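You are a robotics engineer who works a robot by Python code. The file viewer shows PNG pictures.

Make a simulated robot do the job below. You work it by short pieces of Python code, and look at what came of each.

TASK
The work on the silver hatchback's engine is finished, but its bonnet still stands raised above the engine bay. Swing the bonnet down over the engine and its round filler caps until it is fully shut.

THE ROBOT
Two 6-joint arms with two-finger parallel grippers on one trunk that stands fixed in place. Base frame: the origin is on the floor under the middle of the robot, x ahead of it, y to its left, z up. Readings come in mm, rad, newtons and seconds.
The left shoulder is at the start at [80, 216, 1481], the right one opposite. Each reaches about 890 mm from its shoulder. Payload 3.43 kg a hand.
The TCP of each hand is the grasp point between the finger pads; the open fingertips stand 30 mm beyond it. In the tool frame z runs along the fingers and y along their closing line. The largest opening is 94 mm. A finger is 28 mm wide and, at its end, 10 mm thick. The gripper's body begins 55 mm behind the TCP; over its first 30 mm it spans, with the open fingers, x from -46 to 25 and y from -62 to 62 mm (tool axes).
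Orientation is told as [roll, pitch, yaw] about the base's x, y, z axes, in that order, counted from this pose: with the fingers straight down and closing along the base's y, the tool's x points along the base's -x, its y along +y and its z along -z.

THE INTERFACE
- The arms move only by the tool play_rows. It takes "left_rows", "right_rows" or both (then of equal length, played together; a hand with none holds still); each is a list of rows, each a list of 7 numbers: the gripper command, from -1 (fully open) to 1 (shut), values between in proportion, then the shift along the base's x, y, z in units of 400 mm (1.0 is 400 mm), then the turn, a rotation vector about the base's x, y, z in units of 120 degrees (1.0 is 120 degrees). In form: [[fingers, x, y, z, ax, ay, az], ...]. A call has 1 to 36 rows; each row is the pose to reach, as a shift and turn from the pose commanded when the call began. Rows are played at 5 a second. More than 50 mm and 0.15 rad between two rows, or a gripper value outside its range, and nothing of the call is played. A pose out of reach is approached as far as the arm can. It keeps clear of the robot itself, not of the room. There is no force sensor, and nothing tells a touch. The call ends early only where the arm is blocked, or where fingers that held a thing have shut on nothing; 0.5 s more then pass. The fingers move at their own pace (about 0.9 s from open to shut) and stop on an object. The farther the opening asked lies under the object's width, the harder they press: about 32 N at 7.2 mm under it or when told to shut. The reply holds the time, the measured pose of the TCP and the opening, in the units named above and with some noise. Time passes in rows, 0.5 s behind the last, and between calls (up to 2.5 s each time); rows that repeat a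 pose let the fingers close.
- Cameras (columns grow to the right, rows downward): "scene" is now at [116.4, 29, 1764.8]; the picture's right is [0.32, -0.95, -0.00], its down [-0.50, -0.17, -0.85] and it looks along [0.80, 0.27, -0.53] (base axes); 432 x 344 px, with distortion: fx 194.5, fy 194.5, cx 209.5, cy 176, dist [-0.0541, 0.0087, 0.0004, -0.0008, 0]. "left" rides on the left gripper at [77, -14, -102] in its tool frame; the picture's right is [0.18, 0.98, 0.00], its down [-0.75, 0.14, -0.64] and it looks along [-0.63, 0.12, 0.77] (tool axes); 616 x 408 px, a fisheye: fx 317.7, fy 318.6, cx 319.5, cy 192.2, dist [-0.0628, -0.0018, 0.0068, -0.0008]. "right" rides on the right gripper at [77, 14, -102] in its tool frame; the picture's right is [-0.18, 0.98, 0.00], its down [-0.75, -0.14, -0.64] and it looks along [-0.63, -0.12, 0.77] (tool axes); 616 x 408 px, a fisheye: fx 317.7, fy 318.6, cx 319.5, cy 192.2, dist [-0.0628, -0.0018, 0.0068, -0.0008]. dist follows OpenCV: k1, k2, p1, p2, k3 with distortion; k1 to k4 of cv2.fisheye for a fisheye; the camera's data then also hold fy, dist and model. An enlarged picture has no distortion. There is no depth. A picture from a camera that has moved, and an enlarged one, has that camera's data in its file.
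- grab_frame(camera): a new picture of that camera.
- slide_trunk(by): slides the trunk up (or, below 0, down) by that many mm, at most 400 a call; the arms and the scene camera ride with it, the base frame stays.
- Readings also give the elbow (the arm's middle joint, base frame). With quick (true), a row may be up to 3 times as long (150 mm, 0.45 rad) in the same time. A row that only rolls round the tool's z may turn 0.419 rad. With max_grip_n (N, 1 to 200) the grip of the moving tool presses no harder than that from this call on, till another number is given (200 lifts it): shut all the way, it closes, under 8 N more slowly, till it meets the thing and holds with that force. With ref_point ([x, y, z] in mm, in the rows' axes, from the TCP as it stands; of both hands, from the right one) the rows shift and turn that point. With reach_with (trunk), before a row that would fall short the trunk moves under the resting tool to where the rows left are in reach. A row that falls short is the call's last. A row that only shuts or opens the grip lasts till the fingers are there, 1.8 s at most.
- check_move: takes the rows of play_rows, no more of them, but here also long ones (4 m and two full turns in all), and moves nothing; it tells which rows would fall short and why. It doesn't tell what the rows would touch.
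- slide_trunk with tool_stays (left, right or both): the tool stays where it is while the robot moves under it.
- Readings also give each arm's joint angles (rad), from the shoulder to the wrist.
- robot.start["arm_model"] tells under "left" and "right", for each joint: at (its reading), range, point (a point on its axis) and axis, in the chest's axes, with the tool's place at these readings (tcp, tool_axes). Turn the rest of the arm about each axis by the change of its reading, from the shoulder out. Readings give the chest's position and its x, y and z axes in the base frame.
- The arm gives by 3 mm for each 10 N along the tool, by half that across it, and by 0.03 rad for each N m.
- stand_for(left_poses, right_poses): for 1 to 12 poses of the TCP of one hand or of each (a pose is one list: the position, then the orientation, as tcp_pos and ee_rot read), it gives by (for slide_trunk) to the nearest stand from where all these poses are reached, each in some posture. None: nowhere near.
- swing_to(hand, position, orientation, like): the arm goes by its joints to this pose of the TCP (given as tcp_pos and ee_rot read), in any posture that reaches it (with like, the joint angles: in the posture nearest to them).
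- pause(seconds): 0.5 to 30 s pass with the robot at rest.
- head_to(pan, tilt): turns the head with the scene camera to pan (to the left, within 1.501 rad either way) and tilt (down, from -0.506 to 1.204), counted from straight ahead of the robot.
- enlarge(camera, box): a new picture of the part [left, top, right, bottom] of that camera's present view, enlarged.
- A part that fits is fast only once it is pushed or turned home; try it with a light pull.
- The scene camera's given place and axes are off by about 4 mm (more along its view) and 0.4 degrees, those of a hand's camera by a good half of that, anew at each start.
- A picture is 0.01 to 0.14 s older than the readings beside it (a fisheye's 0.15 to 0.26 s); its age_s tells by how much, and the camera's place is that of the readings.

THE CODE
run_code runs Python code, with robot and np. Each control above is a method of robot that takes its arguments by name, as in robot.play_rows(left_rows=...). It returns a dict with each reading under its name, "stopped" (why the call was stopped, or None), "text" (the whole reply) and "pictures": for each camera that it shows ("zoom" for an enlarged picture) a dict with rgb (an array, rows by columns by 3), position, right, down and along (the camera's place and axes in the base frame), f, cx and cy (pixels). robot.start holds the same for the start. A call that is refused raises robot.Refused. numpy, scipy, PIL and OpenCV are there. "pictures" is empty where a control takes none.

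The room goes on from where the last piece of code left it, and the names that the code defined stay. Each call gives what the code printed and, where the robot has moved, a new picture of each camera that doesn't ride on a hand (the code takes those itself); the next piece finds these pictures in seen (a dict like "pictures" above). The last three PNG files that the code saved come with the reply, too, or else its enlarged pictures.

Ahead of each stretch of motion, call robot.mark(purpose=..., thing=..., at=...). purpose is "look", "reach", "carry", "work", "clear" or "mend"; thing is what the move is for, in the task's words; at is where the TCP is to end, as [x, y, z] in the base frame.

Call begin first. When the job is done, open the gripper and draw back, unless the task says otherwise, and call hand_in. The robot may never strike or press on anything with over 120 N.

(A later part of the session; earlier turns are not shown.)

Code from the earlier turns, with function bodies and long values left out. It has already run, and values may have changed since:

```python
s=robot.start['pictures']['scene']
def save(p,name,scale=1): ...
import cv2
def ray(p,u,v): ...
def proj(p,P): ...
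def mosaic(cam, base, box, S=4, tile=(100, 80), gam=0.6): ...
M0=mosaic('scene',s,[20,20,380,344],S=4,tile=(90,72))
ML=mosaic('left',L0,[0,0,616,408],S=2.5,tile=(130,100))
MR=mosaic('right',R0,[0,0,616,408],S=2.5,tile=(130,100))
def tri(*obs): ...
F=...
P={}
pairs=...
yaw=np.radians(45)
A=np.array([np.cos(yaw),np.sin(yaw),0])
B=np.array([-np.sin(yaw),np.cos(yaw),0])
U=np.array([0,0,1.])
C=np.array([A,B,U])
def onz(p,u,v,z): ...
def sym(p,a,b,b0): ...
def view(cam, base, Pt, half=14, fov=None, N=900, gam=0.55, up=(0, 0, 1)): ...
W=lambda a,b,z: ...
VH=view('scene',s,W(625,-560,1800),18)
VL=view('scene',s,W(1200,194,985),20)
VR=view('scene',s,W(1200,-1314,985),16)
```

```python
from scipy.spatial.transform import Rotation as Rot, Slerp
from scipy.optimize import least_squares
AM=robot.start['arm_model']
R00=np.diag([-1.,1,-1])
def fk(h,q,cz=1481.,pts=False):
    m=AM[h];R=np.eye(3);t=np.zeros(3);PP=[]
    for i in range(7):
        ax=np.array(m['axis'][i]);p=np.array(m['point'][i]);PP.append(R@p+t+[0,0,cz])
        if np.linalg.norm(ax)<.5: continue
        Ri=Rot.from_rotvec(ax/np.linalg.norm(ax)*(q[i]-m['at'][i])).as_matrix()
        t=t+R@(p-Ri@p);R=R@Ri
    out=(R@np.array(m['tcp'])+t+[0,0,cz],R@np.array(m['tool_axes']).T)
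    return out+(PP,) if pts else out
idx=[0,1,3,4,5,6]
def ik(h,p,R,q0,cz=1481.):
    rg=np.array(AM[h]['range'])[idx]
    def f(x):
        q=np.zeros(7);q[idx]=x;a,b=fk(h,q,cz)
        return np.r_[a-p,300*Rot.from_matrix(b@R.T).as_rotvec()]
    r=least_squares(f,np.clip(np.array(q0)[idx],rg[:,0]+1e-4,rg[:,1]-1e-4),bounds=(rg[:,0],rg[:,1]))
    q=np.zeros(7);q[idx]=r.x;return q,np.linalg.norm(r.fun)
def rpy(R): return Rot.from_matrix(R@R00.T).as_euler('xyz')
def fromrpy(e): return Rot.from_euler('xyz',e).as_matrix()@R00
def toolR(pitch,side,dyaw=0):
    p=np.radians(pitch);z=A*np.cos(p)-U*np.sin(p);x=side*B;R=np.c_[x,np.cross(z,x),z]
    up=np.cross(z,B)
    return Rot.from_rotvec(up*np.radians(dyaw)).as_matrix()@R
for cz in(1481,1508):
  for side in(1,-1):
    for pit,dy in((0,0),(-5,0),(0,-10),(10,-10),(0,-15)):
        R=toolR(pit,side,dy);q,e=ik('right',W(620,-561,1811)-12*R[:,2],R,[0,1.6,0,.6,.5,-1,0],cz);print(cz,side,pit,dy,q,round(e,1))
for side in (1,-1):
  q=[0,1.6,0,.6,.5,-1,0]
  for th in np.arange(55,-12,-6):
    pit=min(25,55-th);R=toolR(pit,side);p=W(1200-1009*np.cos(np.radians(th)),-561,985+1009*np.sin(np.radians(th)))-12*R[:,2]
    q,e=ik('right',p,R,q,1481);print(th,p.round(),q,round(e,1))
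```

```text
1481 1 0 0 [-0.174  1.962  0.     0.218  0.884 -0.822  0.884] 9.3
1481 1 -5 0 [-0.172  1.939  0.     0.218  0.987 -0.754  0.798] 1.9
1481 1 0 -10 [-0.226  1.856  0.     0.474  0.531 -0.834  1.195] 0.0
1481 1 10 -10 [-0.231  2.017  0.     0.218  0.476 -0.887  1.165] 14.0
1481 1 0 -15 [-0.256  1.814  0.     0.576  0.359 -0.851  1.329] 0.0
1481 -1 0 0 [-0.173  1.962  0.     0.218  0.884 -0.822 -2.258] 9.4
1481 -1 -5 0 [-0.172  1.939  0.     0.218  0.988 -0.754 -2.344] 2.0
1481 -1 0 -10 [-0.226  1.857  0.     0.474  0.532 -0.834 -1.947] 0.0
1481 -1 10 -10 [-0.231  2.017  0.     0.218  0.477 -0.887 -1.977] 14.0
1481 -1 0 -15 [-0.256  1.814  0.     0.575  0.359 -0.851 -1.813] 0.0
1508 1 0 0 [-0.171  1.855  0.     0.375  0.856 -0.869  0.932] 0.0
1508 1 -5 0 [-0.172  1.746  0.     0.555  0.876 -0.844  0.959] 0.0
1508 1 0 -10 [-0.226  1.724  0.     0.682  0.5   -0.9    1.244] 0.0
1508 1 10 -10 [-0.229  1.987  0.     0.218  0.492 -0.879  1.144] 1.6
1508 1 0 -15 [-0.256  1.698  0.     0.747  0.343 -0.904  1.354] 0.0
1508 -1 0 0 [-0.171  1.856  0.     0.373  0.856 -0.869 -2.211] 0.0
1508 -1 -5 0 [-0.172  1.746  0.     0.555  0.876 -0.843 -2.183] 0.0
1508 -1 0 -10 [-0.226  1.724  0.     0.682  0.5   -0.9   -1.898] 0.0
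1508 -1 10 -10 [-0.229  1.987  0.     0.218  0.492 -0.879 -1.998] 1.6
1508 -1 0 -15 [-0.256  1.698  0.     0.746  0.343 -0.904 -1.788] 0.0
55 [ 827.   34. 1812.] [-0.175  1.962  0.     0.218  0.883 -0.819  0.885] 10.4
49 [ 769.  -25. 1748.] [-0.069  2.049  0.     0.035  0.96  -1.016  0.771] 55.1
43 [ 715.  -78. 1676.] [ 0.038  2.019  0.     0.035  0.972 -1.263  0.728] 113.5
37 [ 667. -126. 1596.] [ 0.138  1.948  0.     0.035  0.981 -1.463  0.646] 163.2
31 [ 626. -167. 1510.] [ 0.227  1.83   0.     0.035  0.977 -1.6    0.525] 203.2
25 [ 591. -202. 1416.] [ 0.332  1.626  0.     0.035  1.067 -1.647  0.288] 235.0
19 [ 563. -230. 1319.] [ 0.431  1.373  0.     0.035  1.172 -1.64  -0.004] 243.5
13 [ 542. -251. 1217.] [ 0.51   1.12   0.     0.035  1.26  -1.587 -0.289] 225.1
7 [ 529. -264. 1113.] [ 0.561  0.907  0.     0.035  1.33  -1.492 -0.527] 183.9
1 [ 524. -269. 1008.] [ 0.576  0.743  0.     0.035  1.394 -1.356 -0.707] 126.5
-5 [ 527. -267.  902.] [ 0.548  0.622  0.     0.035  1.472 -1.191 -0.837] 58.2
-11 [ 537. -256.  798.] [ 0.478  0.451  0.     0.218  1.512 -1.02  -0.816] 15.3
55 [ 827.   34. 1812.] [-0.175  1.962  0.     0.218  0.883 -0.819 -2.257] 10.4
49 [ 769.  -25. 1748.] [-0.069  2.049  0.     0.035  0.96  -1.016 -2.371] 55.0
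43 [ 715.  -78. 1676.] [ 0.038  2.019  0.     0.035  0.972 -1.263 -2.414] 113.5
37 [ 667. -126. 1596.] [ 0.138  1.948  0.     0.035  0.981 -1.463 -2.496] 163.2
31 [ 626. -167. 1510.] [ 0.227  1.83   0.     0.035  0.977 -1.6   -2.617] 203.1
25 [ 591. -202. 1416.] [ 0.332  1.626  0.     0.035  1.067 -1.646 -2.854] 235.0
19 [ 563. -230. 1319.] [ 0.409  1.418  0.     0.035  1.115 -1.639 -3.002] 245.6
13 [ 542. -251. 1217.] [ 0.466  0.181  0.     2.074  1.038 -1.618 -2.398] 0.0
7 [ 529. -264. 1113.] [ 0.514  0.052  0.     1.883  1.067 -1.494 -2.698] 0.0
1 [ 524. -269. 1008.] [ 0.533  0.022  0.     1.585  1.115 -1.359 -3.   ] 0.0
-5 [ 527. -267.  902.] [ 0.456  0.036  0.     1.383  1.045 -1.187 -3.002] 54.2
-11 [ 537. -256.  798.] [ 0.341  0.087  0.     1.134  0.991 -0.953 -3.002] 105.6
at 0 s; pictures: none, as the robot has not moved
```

```python
for h in AM: AM[h]['range'][3][0]=0.25
st=robot.start
cmd={h:(np.array(st[h+'_tcp_pos']),fromrpy(st[h+'_ee_rot'])) for h in('left','right')}
def mkrows(h,poses,g):
    p0,R0_=cmd[h];g=np.broadcast_to(g,len(poses))
    return [[float(gi)]+list(map(float,(p-p0)/400))+list(map(float,Rot.from_matrix(R@R0_.T).as_rotvec()/np.radians(120))) for (p,R),gi in zip(poses,g)]
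def steps(h,poses):
    ps=[cmd[h]]+poses
    return max(np.linalg.norm(a[0]-b[0]) for a,b in zip(ps,ps[1:])),max(Rot.from_matrix(a[1]@b[1].T).magnitude() for a,b in zip(ps,ps[1:]))
def ease(n,r=0.25):
    t=(np.arange(n)+.5)/n;v=np.sin(np.pi/2*np.minimum(1,np.minimum(t,1-t)/r));return np.cumsum(v)/v.sum()
gw=lambda w:1-2*w/94
def show(r):
    for k,v in r.items():
        if k not in('pictures','text','chest axes'): print(k,v)
H0=W(620,-561,1811)
Rg=toolR(-3,1,-14);pre=H0-(12+70)*Rg[:,2]
n=22;e=ease(n)
q0=np.array(st['right_joint angles']);q1,er=ik('right',pre,Rg,[-.2,1.5,0,1,.4,-.9,1.3]);print(pre,q1,er)
def ortho(R): return Rot.from_matrix(R).as_matrix()
sl=Slerp([0,1],Rot.from_matrix([cmd['right'][1],Rg]))
PR=[(cmd['right'][0]+(pre-cmd['right'][0])*t,sl(min(t,1)).as_matrix()) for t in e]
q=q0
for p,R in PR:
    q,er=ik('right',p,R,q);print((C@p).round(),q,round(er,1))
print(steps('right',PR))
PL=[];q=np.array(st['left_joint angles'])
for t in e:
    u=1-(1-t)**2;r_=603.5+(440-603.5)*u;an=np.radians(76)*t
    p=np.array([80+r_*np.cos(an),214.8+r_*np.sin(an),1169.7+(1065-1169.7)*(1-(1-t)**4)]);PL.append((p,cmd['left'][1]))
    q,er=ik('left',p,cmd['left'][1],q);print((C@p).round(),q,round(er,1))
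print(steps('left',PL),PL[-1][0])
rr=mkrows('right',PR,-1+(gw(28)+1)*e);lr=mkrows('left',PL,-1)
print(robot.check_move(left_rows=lr,right_rows=rr)['text'])
```

```text
[ 764.882   -0.437 1806.836] [-0.212  1.573  0.     1.163  0.363 -1.138  1.443] 2.043844336252283e-13
[ 333. -635. 1167.] [ 0.001  0.861  0.     1.14   0.014 -1.994  0.011] 0.0
[ 338. -632. 1182.] [ 0.004  0.873  0.     1.162  0.051 -2.007  0.043] 1.6
[ 345. -629. 1205.] [ 0.009  0.896  0.     1.178  0.11  -2.007  0.095] 7.9
[ 355. -625. 1235.] [ 0.014  0.924  0.     1.204  0.187 -2.007  0.167] 13.9
[ 366. -620. 1270.] [ 0.019  0.954  0.     1.242  0.273 -2.007  0.256] 17.7
[ 378. -614. 1306.] [ 0.024  0.983  0.     1.286  0.359 -2.007  0.354] 18.0
[ 389. -609. 1341.] [ 0.026  1.013  0.     1.332  0.438 -2.007  0.457] 14.6
[ 401. -604. 1377.] [ 0.027  1.047  0.     1.376  0.506 -2.007  0.562] 7.7
[ 413. -599. 1413.] [ 0.024  1.084  0.     1.41   0.562 -1.998  0.665] 0.0
[ 424. -593. 1449.] [ 0.02   1.122  0.     1.424  0.606 -1.952  0.756] 0.0
[ 436. -588. 1484.] [ 0.012  1.16   0.     1.432  0.637 -1.897  0.842] 0.0
[ 447. -583. 1520.] [ 0.001  1.198  0.     1.435  0.654 -1.835  0.922] 0.0
[ 459. -578. 1556.] [-0.014  1.237  0.     1.433  0.657 -1.767  0.997] 0.0
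[ 471. -573. 1592.] [-0.031  1.277  0.     1.424  0.648 -1.694  1.067] 0.0
[ 482. -567. 1628.] [-0.053  1.319  0.     1.408  0.627 -1.616  1.134] 0.0
[ 494. -562. 1663.] [-0.078  1.362  0.     1.384  0.594 -1.533  1.197] 0.0
[ 506. -557. 1699.] [-0.107  1.409  0.     1.349  0.55  -1.445  1.258] 0.0
[ 517. -552. 1733.] [-0.138  1.456  0.     1.305  0.5   -1.355  1.316] 0.0
[ 526. -547. 1763.] [-0.167  1.501  0.     1.256  0.448 -1.271  1.366] 0.0
[ 534. -544. 1787.] [-0.191  1.538  0.     1.209  0.404 -1.201  1.407] 0.0
[ 539. -542. 1802.] [-0.207  1.564  0.     1.175  0.374 -1.154  1.434] 0.0
[ 541. -541. 1807.] [-0.212  1.573  0.     1.163  0.363 -1.138  1.443] 0.0
(np.float64(37.971217947950315), 0.10319851954632495)
[ 638. -325. 1166.] [ 0.009  0.855  0.     1.15  -0.    -2.005 -0.008] 0.0
[ 645. -307. 1157.] [ 0.04   0.821  0.     1.186 -0.    -2.007 -0.039] 0.1
[ 655. -278. 1144.] [ 0.088  0.773  0.     1.235 -0.    -2.007 -0.087] 0.8
[ 666. -241. 1130.] [ 0.15   0.717  0.     1.292 -0.    -2.007 -0.149] 1.5
[ 676. -200. 1115.] [ 0.22   0.659  0.     1.351 -0.    -2.007 -0.219] 2.1
[ 684. -158. 1103.] [ 0.294  0.605  0.     1.406 -0.    -2.007 -0.293] 2.8
[ 689. -117. 1093.] [ 0.367  0.557  0.     1.456 -0.    -2.007 -0.366] 3.7
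[ 691.  -77. 1086.] [ 0.441  0.515  0.     1.501 -0.    -2.007 -0.44 ] 4.8
[ 691.  -38. 1080.] [ 0.514  0.477  0.     1.542 -0.    -2.007 -0.513] 6.1
[ 690.   -0. 1075.] [ 0.588  0.442  0.     1.579 -0.    -2.007 -0.587] 7.6
[ 686.   37. 1072.] [ 0.661  0.412  0.     1.613 -0.    -2.007 -0.661] 9.1
[ 680.   72. 1069.] [ 0.735  0.385  0.     1.643 -0.    -2.007 -0.734] 10.7
[ 673.  107. 1067.] [ 0.809  0.362  0.     1.67  -0.    -2.007 -0.808] 12.3
[ 664.  140. 1066.] [ 0.882  0.341  0.     1.694 -0.    -2.007 -0.881] 13.8
[ 654.  173. 1066.] [ 0.956  0.324  0.     1.715 -0.    -2.007 -0.955] 15.2
[ 643.  204. 1065.] [ 1.029  0.31   0.     1.731 -0.    -2.007 -1.029] 16.4
[ 631.  235. 1065.] [ 1.103  0.299  0.     1.745 -0.    -2.007 -1.102] 17.4
[ 617.  263. 1065.] [ 1.174  0.292  0.     1.754 -0.    -2.007 -1.173] 18.1
[ 605.  288. 1065.] [ 1.236  0.287  0.     1.759 -0.    -2.007 -1.235] 18.5
[ 595.  306. 1065.] [ 1.284  0.285  0.     1.762 -0.    -2.007 -1.283] 18.7
[ 588.  318. 1065.] [ 1.315  0.285  0.     1.762 -0.    -2.007 -1.314] 18.7
[ 586.  322. 1065.] [ 1.325  0.285  0.     1.762 -0.    -2.007 -1.324] 18.7
(np.float64(44.62757782227164), 0.0) [ 186.446  641.73  1065.   ]
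left hand would fall short: row 5, 6, 7, 8, 9, 10, 11, 12, 13, 14, 15, 16, 17, 18, 19, 20, 21, 22 (row 5: joint 5 at its end (1 is at the shoulder); short by 45.0 mm and 0.0 rad; no clear posture reaches the last pose from here; it does with the tool turned by [0.192, 0.192, 0.0] rad about the base axes; with reach_with the robot looks for a place from which the rows are in reach)
right hand would fall short: row 2, 3, 4, 5, 6, 7, 8, 9, 10, 11, 12, 13, 14, 15, 16 (row 2: joint 5 at its end (1 is at the shoulder); short by 5.0 mm and 0.017 rad; another posture of the arm reaches the last pose; with reach_with the robot looks for a place from which the rows are in reach)
at 0 s; pictures: scene
```

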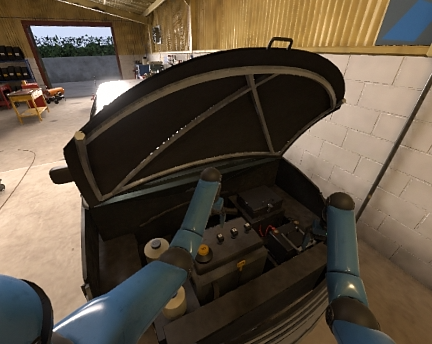

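```python
def jpath(h,q0,q1,ts):
    pa,Ra=fk(h,q0);dp=cmd[h][0]-pa;out=[]
    for t in ts:
        p,R=fk(h,q0+(q1-q0)*t);out.append((p+dp*(1-np.min(t)),ortho(R)))
    return out
PR=jpath('right',q0,q1,e)
ql0=np.array(st['left_joint angles']);ql1=np.array([1.3,0.3,0,1.7,0,-1.85,-1.3])
PL=jpath('left',ql0,ql1,[np.array([t]+[1-(1-t)**2]*5+[t]) for t in e])
for a,b in zip(PR,PL): print((C@a[0]).round(),(C@b[0]).round())
print(steps('right',PR),steps('left',PL),PL[-1][0])
rr=mkrows('right',PR,-1+(gw(28)+1)*e);lr=mkrows('left',PL,-1)
print(robot.check_move(left_rows=lr,right_rows=rr)['text'])
```

```text
[ 334. -636. 1166.] [ 639. -326. 1167.]
[ 344. -640. 1176.] [ 648. -310. 1159.]
[ 359. -644. 1193.] [ 662. -285. 1148.]
[ 379. -649. 1216.] [ 677. -252. 1135.]
[ 400. -654. 1244.] [ 691. -213. 1121.]
[ 421. -657. 1275.] [ 703. -173. 1108.]
[ 441. -659. 1307.] [ 712. -132. 1097.]
[ 460. -659. 1340.] [ 718.  -92. 1087.]
[ 478. -657. 1375.] [ 721.  -52. 1078.]
[ 494. -654. 1412.] [ 721.  -13. 1071.]
[ 508. -649. 1449.] [ 719.   26. 1065.]
[ 521. -643. 1487.] [ 715.   63. 1059.]
[ 531. -635. 1526.] [ 709.  100. 1055.]
[ 540. -625. 1566.] [ 702.  135. 1051.]
[ 546. -614. 1606.] [ 692.  170. 1048.]
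[ 550. -602. 1646.] [ 682.  204. 1046.]
[ 551. -589. 1687.] [ 669.  237. 1044.]
[ 550. -575. 1725.] [ 656.  268. 1043.]
[ 548. -561. 1759.] [ 644.  294. 1042.]
[ 544. -551. 1785.] [ 633.  314. 1042.]
[ 542. -544. 1801.] [ 627.  327. 1042.]
[ 541. -541. 1807.] [ 624.  331. 1042.]
(np.float64(42.61023337416318), 0.11574836380561412) (np.float64(44.12263733425684), 0.014061859339828352) [ 207.349  675.442 1041.732]
every row is in reach
at 0 s; pictures: scene
```

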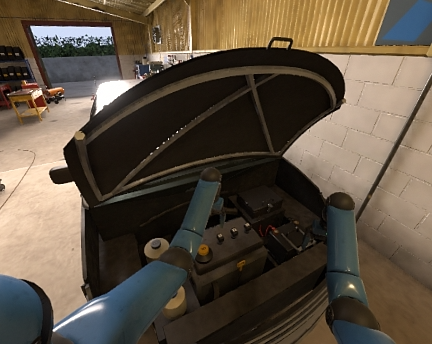

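```python
robot.mark(purpose='reach',thing='bonnet handle (left hand leaves the engine bay meanwhile)',at=[float(x) for x in H0.round()])
r=robot.play_rows(left_rows=lr,right_rows=rr);show(r)
cmd['right']=PR[-1];cmd['left']=PL[-1];print(cmd['right'][0],rpy(cmd['right'][1]))
R1=robot.grab_frame(camera='right')['pictures']['right']
MR1=mosaic('right',R1,[0,0,616,408],S=2.5,tile=(130,100));save(MR1,'mr1.png')
s1=robot.grab_frame(camera='scene')['pictures']['scene'];print(s1['position'])
M1=mosaic('scene',s1,[20,20,380,344],S=4,tile=(90,72));save(M1,'m1.png')
L1=robot.grab_frame(camera='left')['pictures']['left']
ML1=mosaic('left',L1,[0,0,616,408],S=2.5,tile=(130,100));save(ML1,'ml1.png')
```

```text
stopped None
time_s 4.9
left_tcp_pos [207.6, 676.2, 1040.9]
left_ee_rot [0.142, -0.043, -0.002]
left_width 94.3
left_joint angles [1.304, 0.3, 0.0, 1.702, 0.003, -1.852, -1.302]
left_elbow [116.6, 352.9, 1147.0]
right_tcp_pos [763.7, -0.2, 1808.3]
right_ee_rot [1.618, 0.015, -1.025]
right_width 28.4
right_joint angles [-0.213, 1.574, 0.0, 1.168, 0.363, -1.147, 1.449]
right_elbow [434.5, -140.1, 1517.2]
left joints allow a turn about the tool's z of [1.571, -4.189]
right joints allow a turn about the tool's z of [1.571, -4.363]
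trunk travel left (down, up) [-813.0, 27.0]
chest position [0.1, -0.2, 1481.0]
head pan, tilt [0.326, 0.56]
[ 764.882   -0.437 1806.836] [ 1.622  0.013 -1.029]
[ 116.2   29.1 1764.9]
at 5 s; pictures: scene, mr1.png, m1.png, ml1.png
```

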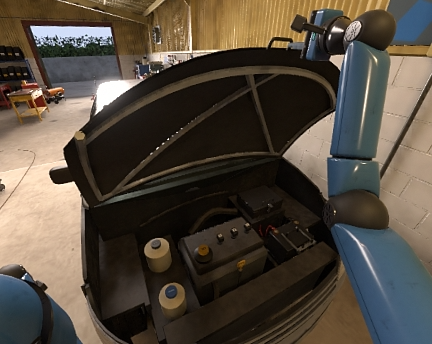

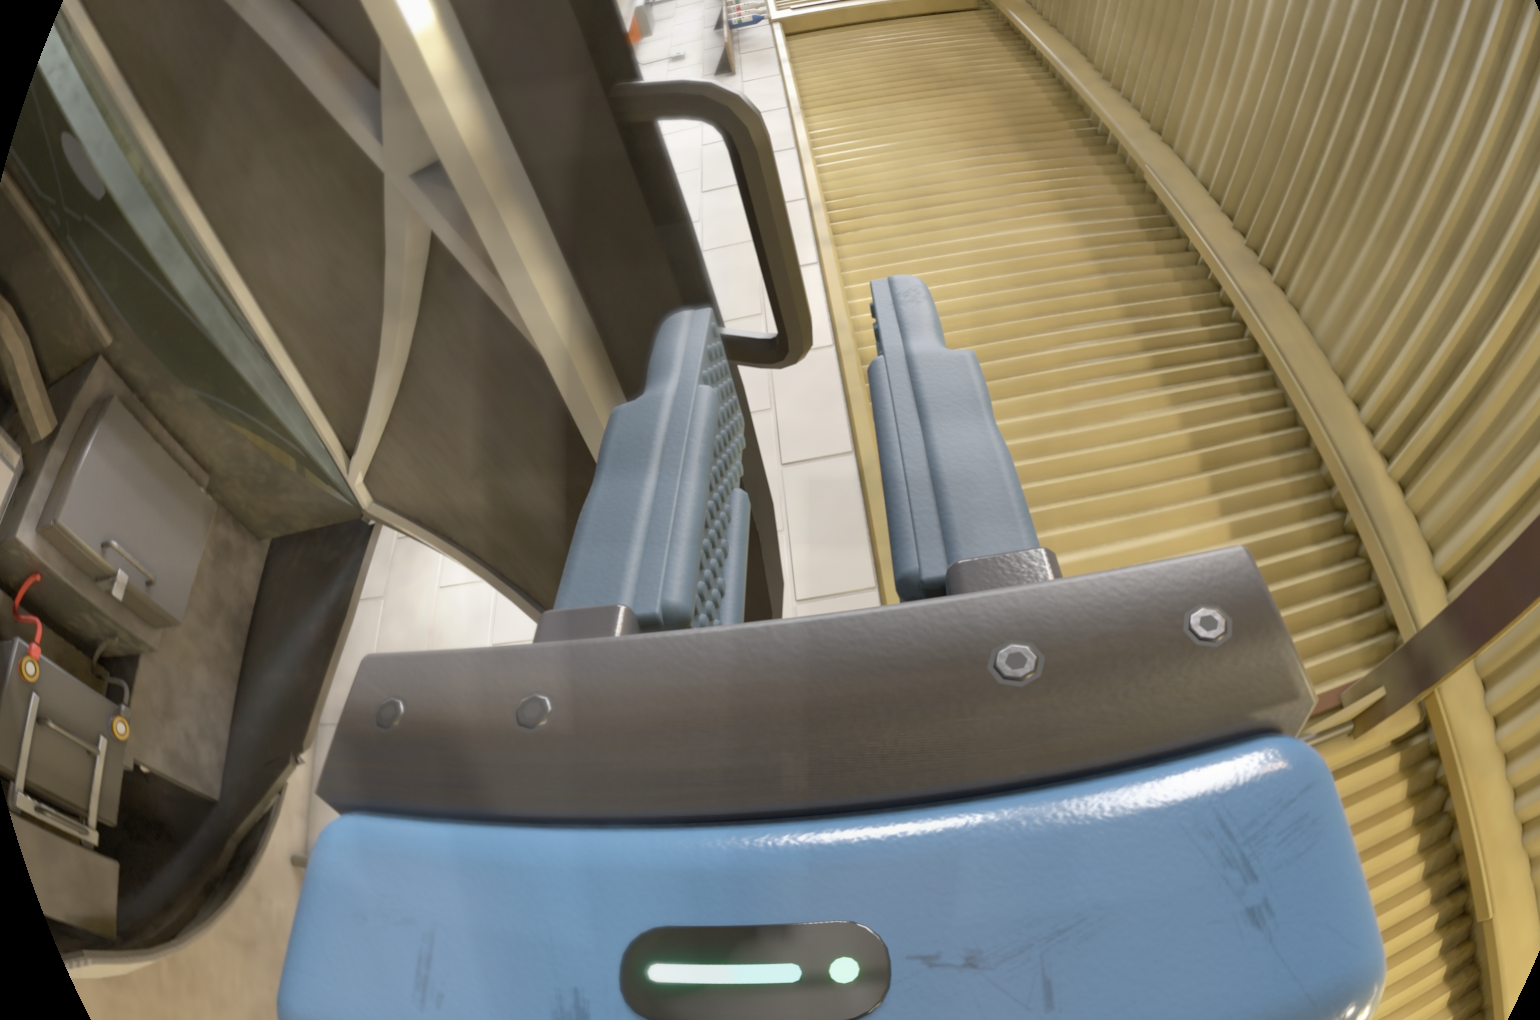

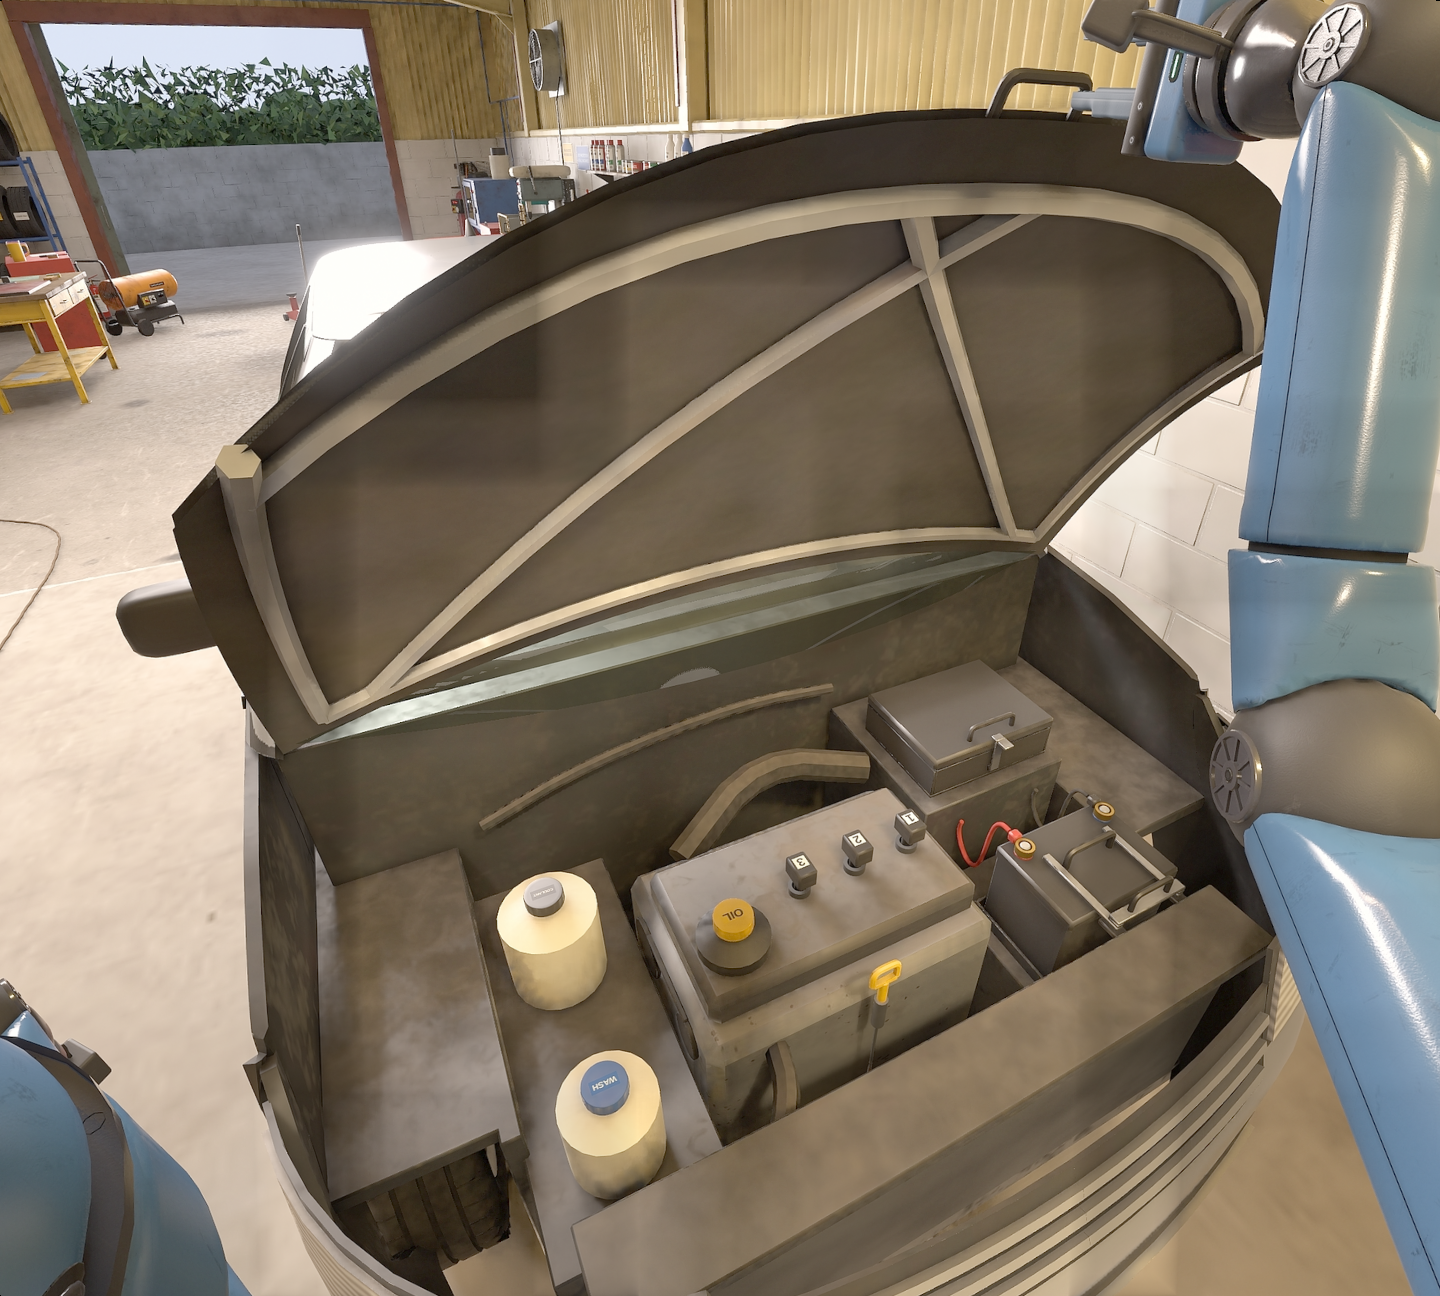

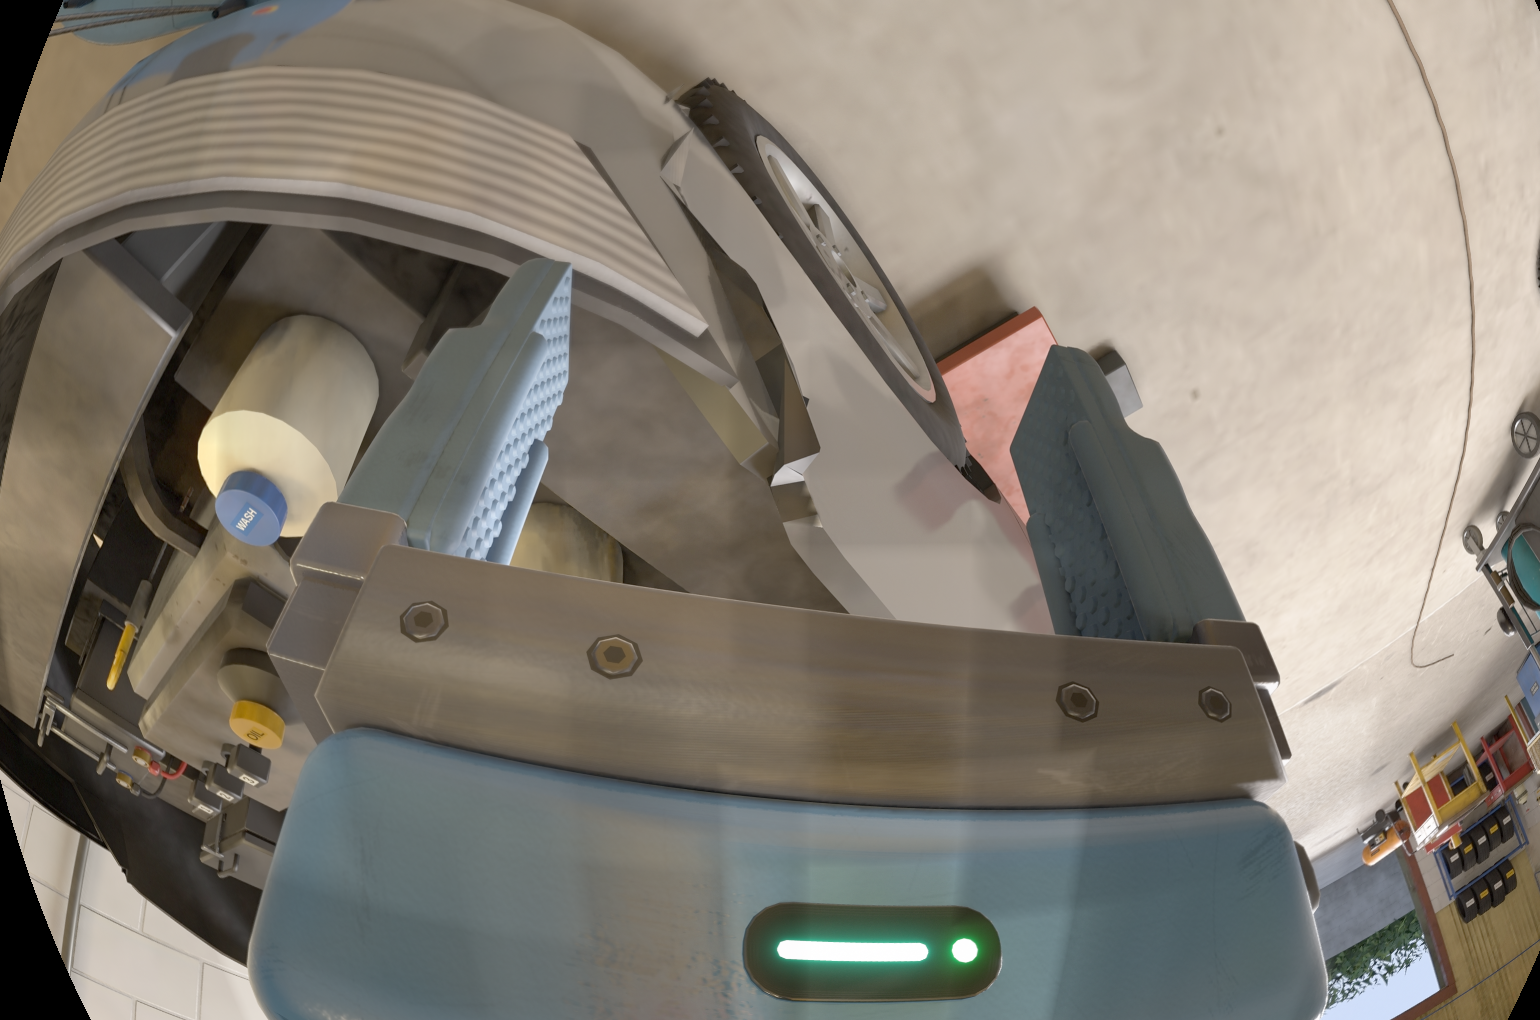

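```python
for k,o in dict(footL=[(VH,203,547),(MR1,617,103)],cornL=[(VH,275,375),(MR1,732,113)],cornR=[(VH,638,388),(MR1,792,349)],
  rib=[(M1,1036,541),(MR1,362,503)],rear=[(VR,432,486),(MR1,369,525)],fwR=[(M1,1019,658),(MR1,271,539)],term=[(M1,1025,847),(MR1,30,668),(MR,1000,520)],
  cross=[(M1,943,265),(MR1,412,178)],notchR=[(M1,1205,692),(MR1,303,760),(ML,239,720)]).items():
    X,er=tri(*o);print(k,(C@X).round(1),er)
def overlay(p,pts,name,crop=None,sc=1):
    im=np.ascontiguousarray(p['rgb'].astype(np.uint8))
    for u,v in proj(p,np.array(pts)): cv2.circle(im,(int(round(u)),int(round(v))),2,(255,0,0),-1)
    if crop: im=im[crop[1]:crop[3],crop[0]:crop[2]]
    save(dict(rgb=im),name,sc)
# fit: bar centre (a,b,z), half length, leg elevation
obs_bar=[(VH,330,358),(VH,450,366),(VH,590,375),(MR1,752,165),(MR1,775,245),(MR1,790,315)]
obs_l=[(VH,214,505),(VH,245,425),(MR1,650,101),(MR1,690,100)]
obs_r=[(VH,611,520),(VH,635,455),(MR1,735,346),(MR1,765,351)]
def ld(o,d,p,u):
    n_=np.cross(d,u);return (p-o)@n_/np.linalg.norm(n_)
def res(x):
    c=W(*x[:3]);lg=-A*np.cos(x[4])+U*np.sin(x[4]);out=[]
    for ob,p,u in((obs_bar,c,B),(obs_l,c+x[3]*B,lg),(obs_r,c-x[3]*B,lg)):
        for cam,uu,vv in ob:
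            o,d=ray(cam,uu,vv)
            if cam is VH:o=o+[0,0,x[5]]
            out.append(ld(o,d,p,u))
    return out
f=least_squares(res,[620,-561,1811,41,1.08,0]);print(f.x,np.degrees(f.x[4]),np.round(f.fun,1))
x=f.x;c=W(*x[:3]);lg=-A*np.cos(x[4])+U*np.sin(x[4])
pts=[c+t*B for t in np.linspace(-x[3],x[3],11)]+[c+sg*x[3]*B-t*lg for sg in(1,-1) for t in range(0,45,5)]
overlay(MR1,pts,'o.png',[500,0,1050,500],2)
```

```text
footL [ 616.7 -506.2 1782.7] [2.1, 2.1]
cornL [ 609.6 -512.9 1806.5] [2.0, 2.0]
cornR [ 581.2 -556.6 1806.8] [1.1, 1.1]
rib [ 1092.3 -1154.   1098.1] [5.0, 5.0]
rear [ 1166.3 -1276.5   996.4] [6.6, 6.6]
fwR [ 1186.4 -1289.7   718.6] [0.5, 0.5]
term [ 692.1 -846.6  774.2] [5.9, 4.3, 5.9]
cross [ 714.4 -551.  1671.6] [1.0, 1.0]
notchR [  775.8 -1355.2   864.9] [6.3, 3.5, 3.5]
[ 610.148 -550.662 1805.924   39.622    1.062   -5.183] 60.87583666533953 [-0.1 -0.  -0.   0.1 -0.3  0.4  0.2 -0.1 -0.  -0.  -0.4 -0.2  0.2  0.3]
at 5 s; pictures: o.png
```

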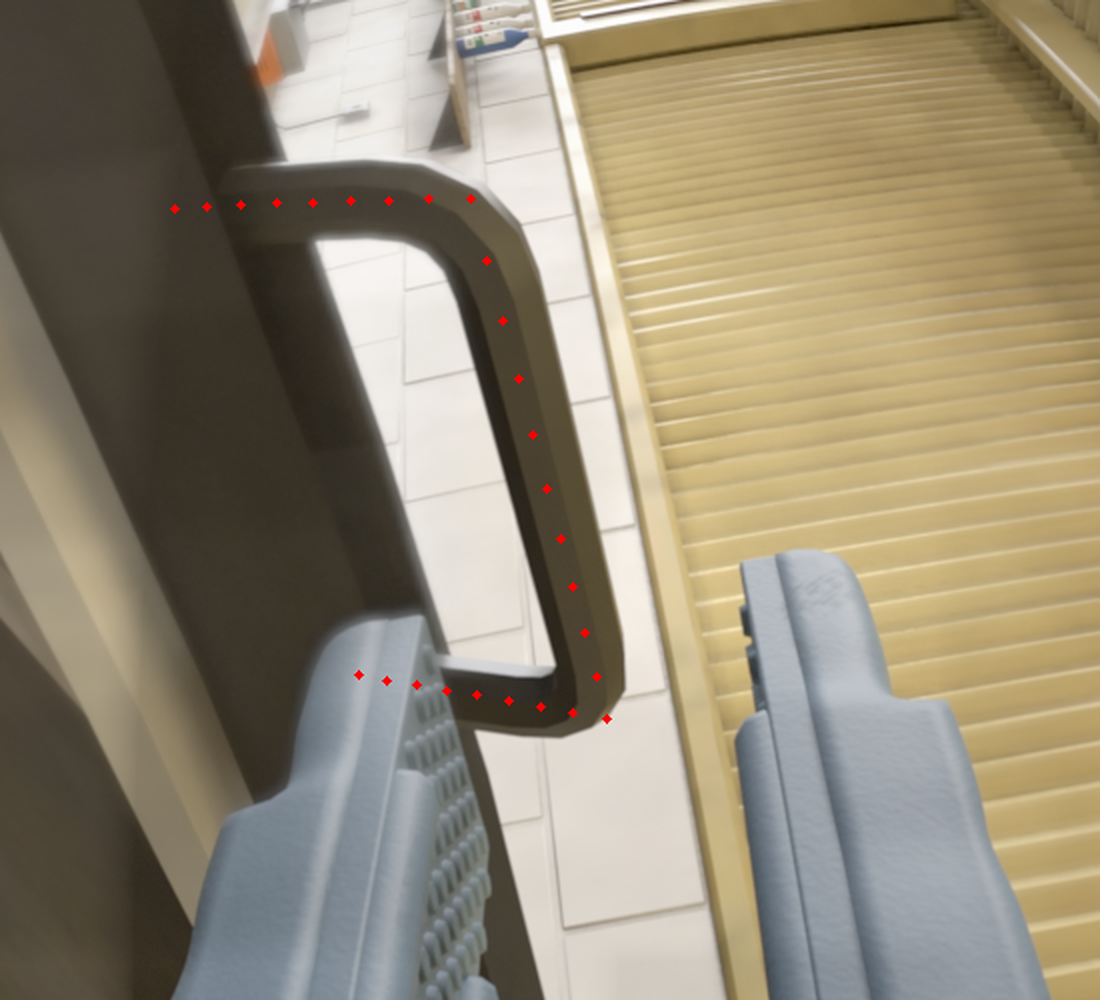

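```python
FF=dict(F)
FF['oil']=F['oil']+[(ML1,256,735)]
FF['term']=F['term']+[(MR1,30,668),(ML1,141,757)]
FF['wash']=[(M1,604,1084),(ML1,246,519)]
FF['slam1']=F['slam1']+[(M1,1210,885),(MR1,118,861)]
FF['slam2']=F['slam2']+[(M1,1273,938)]
FF['slamL']=[(M1,573,1223),(ML1,176,333)]
FF['fwR']=[(M1,1019,658),(MR1,271,539)]
FF['term2']=[(M1,1104,809),(MR1,121,728)]
FF['twR']=[(M1,1203,797),(MR1,218,800)]
FF['cross']=[(M1,943,258),(MR1,412,178)]
FF['ribR']=[(M1,1034,531),(MR1,371,497)]
FF['ribL']=[(M1,329,704)]
FF['rearR']=[(VR,432,486),(MR1,369,525)]
FF['rearL']=[(VL,440,468)]
FF['hexL']=[(M1,238,461)];FF['hexR']=[(M0,1297,324)]
FF['corL']=[(M1,173,516)];FF['corR']=[(M0,1283,343)]
FF['notchR']=F['notchR']+[(MR1,303,760),(ML1,124,870)]
del FF['cross']
syms=[('slamL','slam1'),('tw2','fwR'),('ribL','ribR'),('rearL','rearR'),('hexL','hexR'),('corL','corR')]
def camid(p): return 1 if (p is ML or p is ML1) else 2 if (p is MR or p is MR1) else 0
names=list(FF);OB=[]
for k in names:
    for p,u,v in FF[k]:
        o,d=ray(p,u,v);ci=camid(p);bp=M0 if ci==0 else p
        OB.append((names.index(k),ci,o,d,np.c_[bp['right'],bp['down'],bp['along']]))
init={k:(tri(*FF[k])[0] if len(FF[k])>1 else None) for k in names}
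init.update(ribL=W(1161,115,1058),rearL=W(1200,194,985),hexL=W(726,39,1576),hexR=W(726,-1159,1576),corL=W(771,101,1533),corR=W(771,-1221,1533))
def corr(cp,o,d,Rc): return o+Rc@cp[:3],Rot.from_rotvec(Rc@cp[3:]/1000).apply(d)
def ba(x):
    cp=x[:18].reshape(3,6);yw=x[18];b0=x[19];hx=x[20:24];X=x[24:].reshape(-1,3);out=[]
    Bv=np.array([-np.sin(yw),np.cos(yw),0]);Av=np.array([np.cos(yw),np.sin(yw),0])
    for i,ci,o,d,Rc in OB:
        o,d=corr(cp[ci],o,d,Rc);v=X[i]-o;out+=list(np.cross(v/np.linalg.norm(v),d)/(0.0015 if ci==0 else 0.003))
    for a,b in syms:
        Xa=X[names.index(a)];Xb=X[names.index(b)];out+=list((Xa-2*(Xa@Bv-b0)*Bv-Xb)/1.)
    c=Av*hx[0]+Bv*b0+U*hx[1];lg=-Av*np.cos(hx[3])+U*np.sin(hx[3])
    for ob,p,u in((obs_bar,c,Bv),(obs_l,c+hx[2]*Bv,lg),(obs_r,c-hx[2]*Bv,lg)):
        for cam,uu,vv in ob:
            ci=camid(cam);bp=M0 if ci==0 else cam
            o,d=corr(cp[ci],*ray(cam,uu,vv),np.c_[bp['right'],bp['down'],bp['along']]);out.append(ld(o,d,p,u)/0.8)
    out+=list((cp/np.array([[3,3,6,6,6,6],[2,2,3,4,4,4],[2,2,3,4,4,4]])).ravel())
    return np.array(out)
x0=np.r_[np.zeros(18),yaw,-555,610,1806,40,1.06,np.concatenate([init[k] for k in names])]
fb=least_squares(ba,x0,loss='soft_l1',x_scale='jac');x=fb.x
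print(x[:18].reshape(3,6),np.degrees(x[18]),x[19:24],fb.cost,np.abs(fb.fun).max())
CP=x[:18].reshape(3,6)
yaw=x[18];A=np.array([np.cos(yaw),np.sin(yaw),0]);B=np.array([-np.sin(yaw),np.cos(yaw),0]);C=np.array([A,B,U]);b0=x[19]
XX=dict(zip(names,x[24:].reshape(-1,3)))
for k in names: print(k,(C@XX[k]).round(1))
H0=W(x[20],b0,x[21]);print(H0,c)
```

```text
[[ 1.639  4.17  -2.566 -4.682 -2.856 -3.265]
 [ 0.108 -1.336 -1.448  1.415 -0.239 -2.088]
 [ 0.475  0.052  2.038  0.244  2.595  1.463]] 45.14969004949834 [-554.609  611.084 1806.548   39.927    1.066] 22.4240804880369 2.551227298040276
oil [ 743.5 -342.2  830.9]
n3 [ 783.3 -472.8  831.9]
n2 [ 784.1 -573.8  831. ]
n1 [ 784.6 -674.2  831. ]
cool [ 927.5 -108.9  799.1]
term [ 699.2 -858.9  754.1]
hose [1152.5  -50.5  750.4]
tw1 [1194.7    1.6  674.2]
tw2 [1203.9  208.8  677.3]
slam1 [  501.2 -1075.    752.2]
slam2 [  390.5 -1079.7   748.9]
notchR [  775.4 -1366.8   856.3]
wash [ 621.1 -109.1  781.9]
slamL [501.1 -34.  752.4]
fwR [ 1204.2 -1318.2   677.7]
term2 [  693.7 -1033.5   767.9]
twR [  680.6 -1322.4   678.1]
ribR [ 1152.7 -1217.1  1070.3]
ribL [1152.9  108.  1070.7]
rearR [ 1199.2 -1311.4   963.8]
rearL [1199.2  202.1  963.9]
hexL [ 717.7   40.  1573.2]
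hexR [  717.6 -1149.3  1572.7]
corL [ 762.   101.8 1527.1]
corR [  762.2 -1211.1  1527.6]
[ 824.163   42.087 1806.548] [ 820.817   42.063 1805.924]
at 5 s; pictures: none, as the robot has not moved
```

```python
H0=np.array([823.,42.,1806.])
Rg=toolR(-3,1,-14);pg=H0-11*Rg[:,2]-np.array([0,0,.5])
def line(h,p,R,ts):
    p0,Ra=cmd[h];sl=Slerp([0,1],Rot.from_matrix([Ra,R]));return [(p0+(p-p0)*t,sl(min(t,1)).as_matrix()) for t in ts]
PR=line('right',pg,Rg,ease(6,.4));PR.append(PR[-1])
rr=mkrows('right',PR,[gw(23)]*6+[1])
print(robot.check_move(right_rows=rr)['text'])
robot.mark(purpose='reach',thing='bonnet handle',at=[float(x) for x in pg.round()])
r=robot.play_rows(right_rows=rr);show(r);cmd['right']=PR[-1];print(pg,rpy(Rg))
R2=robot.grab_frame(camera='right')['pictures']['right']
MR2=mosaic('right',R2,[0,0,616,408],S=2.5,tile=(130,100));save(MR2,'mr2.png')
s2=robot.grab_frame(camera='scene')['pictures']['scene']
save(view('scene',s2,H0,24),'vh2.png')
```

```text
every row is in reach
stopped None
time_s 7.8
left_tcp_pos [207.9, 676.6, 1040.6]
left_ee_rot [0.144, -0.043, -0.004]
left_width 94.3
left_joint angles [1.302, 0.3, 0.0, 1.702, 0.003, -1.852, -1.302]
left_elbow [116.6, 352.9, 1147.0]
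right_tcp_pos [811.8, 37.6, 1804.2]
right_ee_rot [1.616, 0.006, -1.029]
right_width 9.8
right_joint angles [-0.257, 1.696, 0.0, 0.799, 0.365, -0.909, 1.36]
right_elbow [423.0, -123.4, 1565.7]
right joints allow a turn about the tool's z of [1.571, -4.363]
trunk travel left (down, up) [-813.0, 27.0]
chest position [0.3, 0.2, 1480.9]
head pan, tilt [0.326, 0.56]
[ 813.596   36.32  1804.941] [ 1.622  0.013 -1.027]
at 8 s; pictures: scene, mr2.png, vh2.png
```

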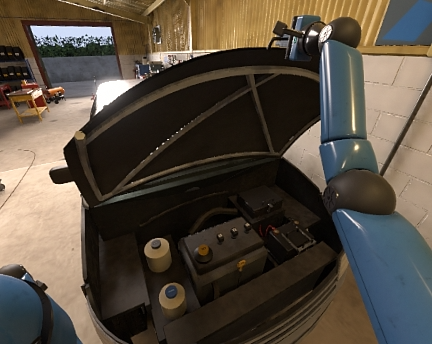

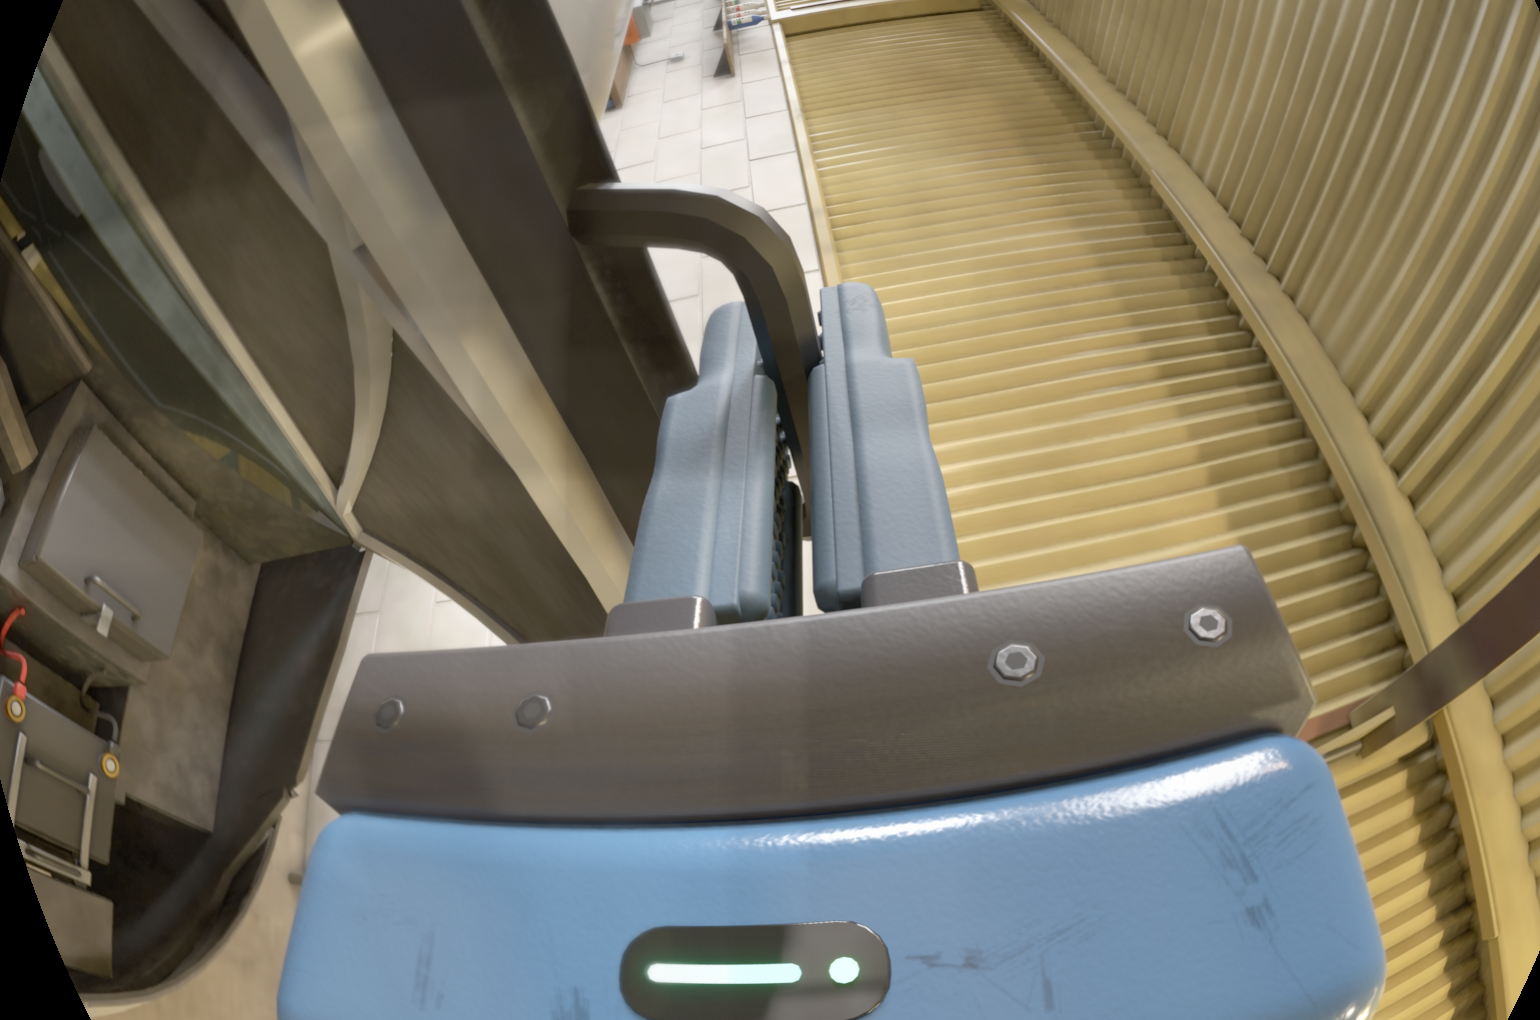

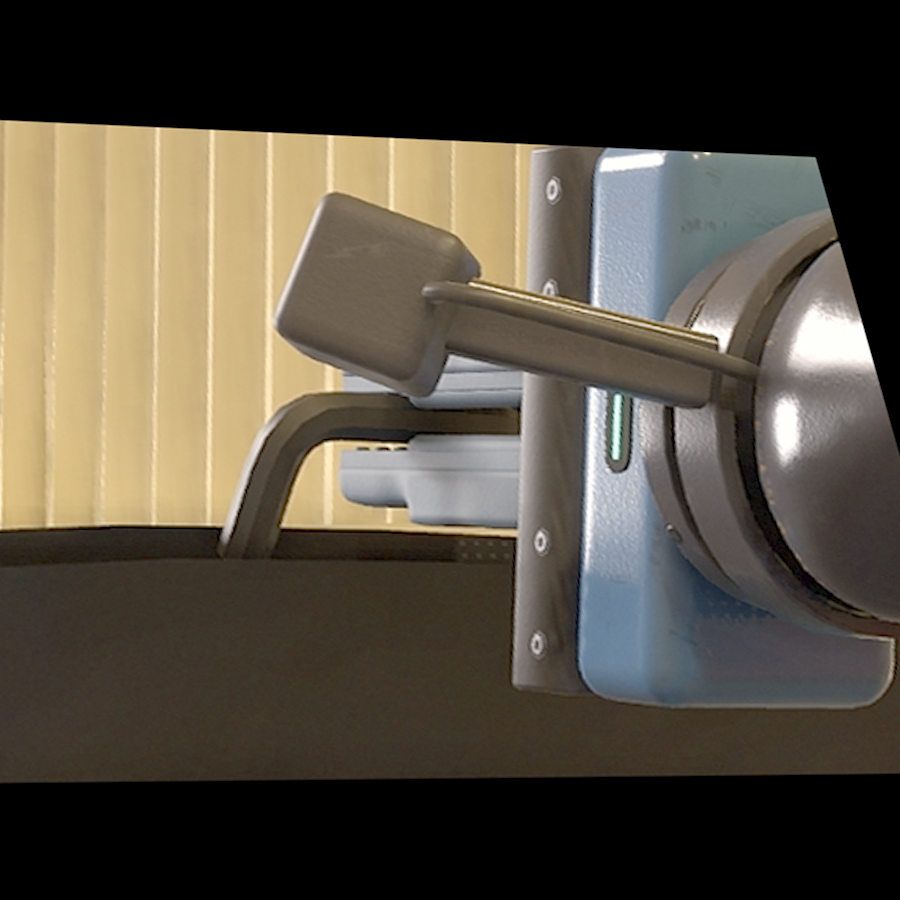

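```python
def onb(p,u,v,b):
    o,d=ray(p,u,v);return o+d*(b-o@B)/(d@B)
def legfit(p,r,foot,corner):
    f_=onb(p,*foot,b0+40);c_=onb(p,*corner,b0+40)
    T=np.array(r['right_tcp_pos']);Rt=fromrpy(r['right_ee_rot'])
    d=C@(c_-f_)
    print('foot',C@f_,'corner',C@c_,'leg elev',np.degrees(np.arctan2(d[2],-d[0])),'bar in tool',Rt.T@(c_-40*B-T))
r2=r;legfit(MR2,r2,(580,215),(755,222))
def swing(H,hinge,phi):
    d=C@H;ra,rz=d[0]-hinge[0],d[2]-hinge[1];Rr=np.hypot(ra,rz);th=np.arctan2(rz,-ra)-np.radians(phi)
    return W(hinge[0]-Rr*np.cos(th),d[1],hinge[1]+Rr*np.sin(th))
hinge=(1200,985)
pitch=lambda phi:-3+25*phi/62
PR=[];q=np.array(r['right_joint angles'])
for phi in np.arange(0,70,5):
    R=toolR(pitch(phi),1,-14);p=swing(H0,hinge,phi)-11*R[:,2];q,er=ik('right',p,R,q);print(phi,p.round(),q,round(er,1),fk('right',q,pts=True)[2][3].round())
for phi in 20*ease(15,.3):
    R=toolR(pitch(phi),1,-14);PR.append((swing(H0,hinge,phi)-11*R[:,2]-[0,0,.5],R))
rr=mkrows('right',PR,1);print(steps('right',PR))
full=[(swing(H0,hinge,phi)-11*toolR(pitch(phi),1,-14)[:,2],toolR(pitch(phi),1,-14)) for phi in np.arange(2,68,2)]
print(robot.check_move(right_rows=mkrows('right',full,1))['text'])
```

```text
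foot [ 627.001 -514.609 1776.44 ] corner [ 612.975 -514.609 1805.183] leg elev 63.98970118050232 bar in tool [-2.064  0.329 14.77 ]
0 [ 814.   36. 1805.] [-0.256  1.704  0.     0.779  0.372 -0.895  1.359] 0.0 [ 422. -126. 1566.]
5 [ 765.  -13. 1751.] [-0.188  1.433  0.     1.319  0.385 -1.19   1.432] 0.0 [ 437. -148. 1468.]
10 [ 719.  -58. 1691.] [-0.11   1.232  0.     1.664  0.444 -1.366  1.462] 0.0 [ 432. -177. 1396.]
15 [ 678. -100. 1626.] [-0.023  1.041  0.     1.925  0.522 -1.471  1.471] 0.0 [ 411. -208. 1330.]
20 [ 641. -138. 1556.] [ 0.071  0.841  0.     2.123  0.612 -1.511  1.447] 0.0 [ 374. -236. 1267.]
25 [ 608. -170. 1481.] [ 0.167  0.622  0.     2.258  0.706 -1.492  1.371] 0.0 [ 318. -256. 1208.]
30 [ 580. -199. 1403.] [ 0.261  0.392  0.     2.322  0.8   -1.425  1.226] 0.0 [ 247. -260. 1161.]
35 [ 557. -222. 1321.] [ 0.345  0.176  0.     2.307  0.897 -1.336  1.015] 0.0 [ 174. -249. 1131.]
40 [ 539. -240. 1237.] [ 0.414  0.006  0.     2.217  0.992 -1.249  0.763] 0.0 [ 116. -231. 1119.]
45 [ 526. -253. 1151.] [ 0.464 -0.1    0.     2.059  1.081 -1.172  0.5  ] 0.0 [  80. -216. 1117.]
50 [ 519. -260. 1064.] [ 0.49  -0.139  0.     1.843  1.166 -1.096  0.24 ] 0.0 [  68. -209. 1117.]
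55 [ 517. -262.  976.] [ 0.491 -0.115  0.     1.564  1.264 -1.012 -0.025] 0.0 [  75. -213. 1117.]
60 [ 521. -258.  889.] [ 0.468 -0.019  0.     1.19   1.413 -0.919 -0.333] 0.0 [ 106. -229. 1118.]
65 [ 530. -249.  802.] [ 0.422  0.253  0.     0.485  1.759 -0.867 -0.876] 0.0 [ 195. -267. 1140.]
(np.float64(29.926585486033858), 0.01196998948432333)
right hand would fall short: row 33 (row 33: the arm is stretched; short by 7.0 mm and 0.0 rad; the last pose is in reach with the trunk moved by -100.0 mm; with reach_with the robot looks for a place from which the rows are in reach)
at 8 s; pictures: scene
```

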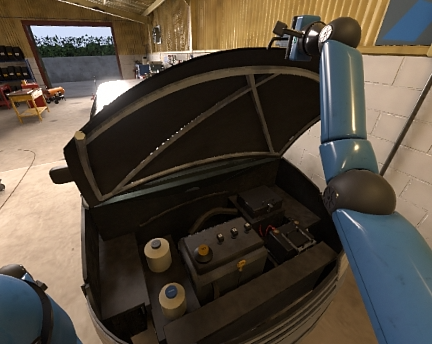

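```python
robot.mark(purpose='work',thing='bonnet',at=[float(x) for x in PR[-1][0].round()])
r=robot.play_rows(right_rows=rr);show(r);r3=r
if r['stopped'] is None: cmd['right']=PR[-1]
print(PR[-1][0],rpy(PR[-1][1]),'dev car',C@(np.array(r['right_tcp_pos'])-PR[-1][0]))
R3=robot.grab_frame(camera='right')['pictures']['right']
MR3=mosaic('right',R3,[0,0,616,408],S=2.5,tile=(130,100));save(MR3,'mr3.png')
s3=robot.grab_frame(camera='scene')['pictures']['scene'];print(s3['position'])
M3=mosaic('scene',s3,[20,20,380,344],S=4,tile=(90,72));save(M3,'m3.png')
```

```text
stopped None
time_s 11.2
left_tcp_pos [207.1, 676.9, 1039.3]
left_ee_rot [0.142, -0.043, -0.004]
left_width 94.3
left_joint angles [1.304, 0.3, 0.0, 1.7, 0.003, -1.85, -1.304]
left_elbow [116.6, 352.9, 1147.0]
right_tcp_pos [644.0, -131.3, 1559.4]
right_ee_rot [1.497, -0.024, -1.026]
right_width 9.8
right_joint angles [0.066, 0.846, 0.0, 2.121, 0.609, -1.499, 1.447]
right_elbow [372.9, -236.3, 1269.8]
right joints allow a turn about the tool's z of [1.571, -4.363]
trunk travel left (down, up) [-813.0, 27.0]
chest position [1.9, 4.1, 1481.5]
head pan, tilt [0.326, 0.56]
[ 640.666 -137.516 1555.207] [ 1.485 -0.021 -1.026] dev car [6.759 2.02  4.193]
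[ 117.8   33.4 1764.7]
at 11 s; pictures: scene, mr3.png, m3.png
```

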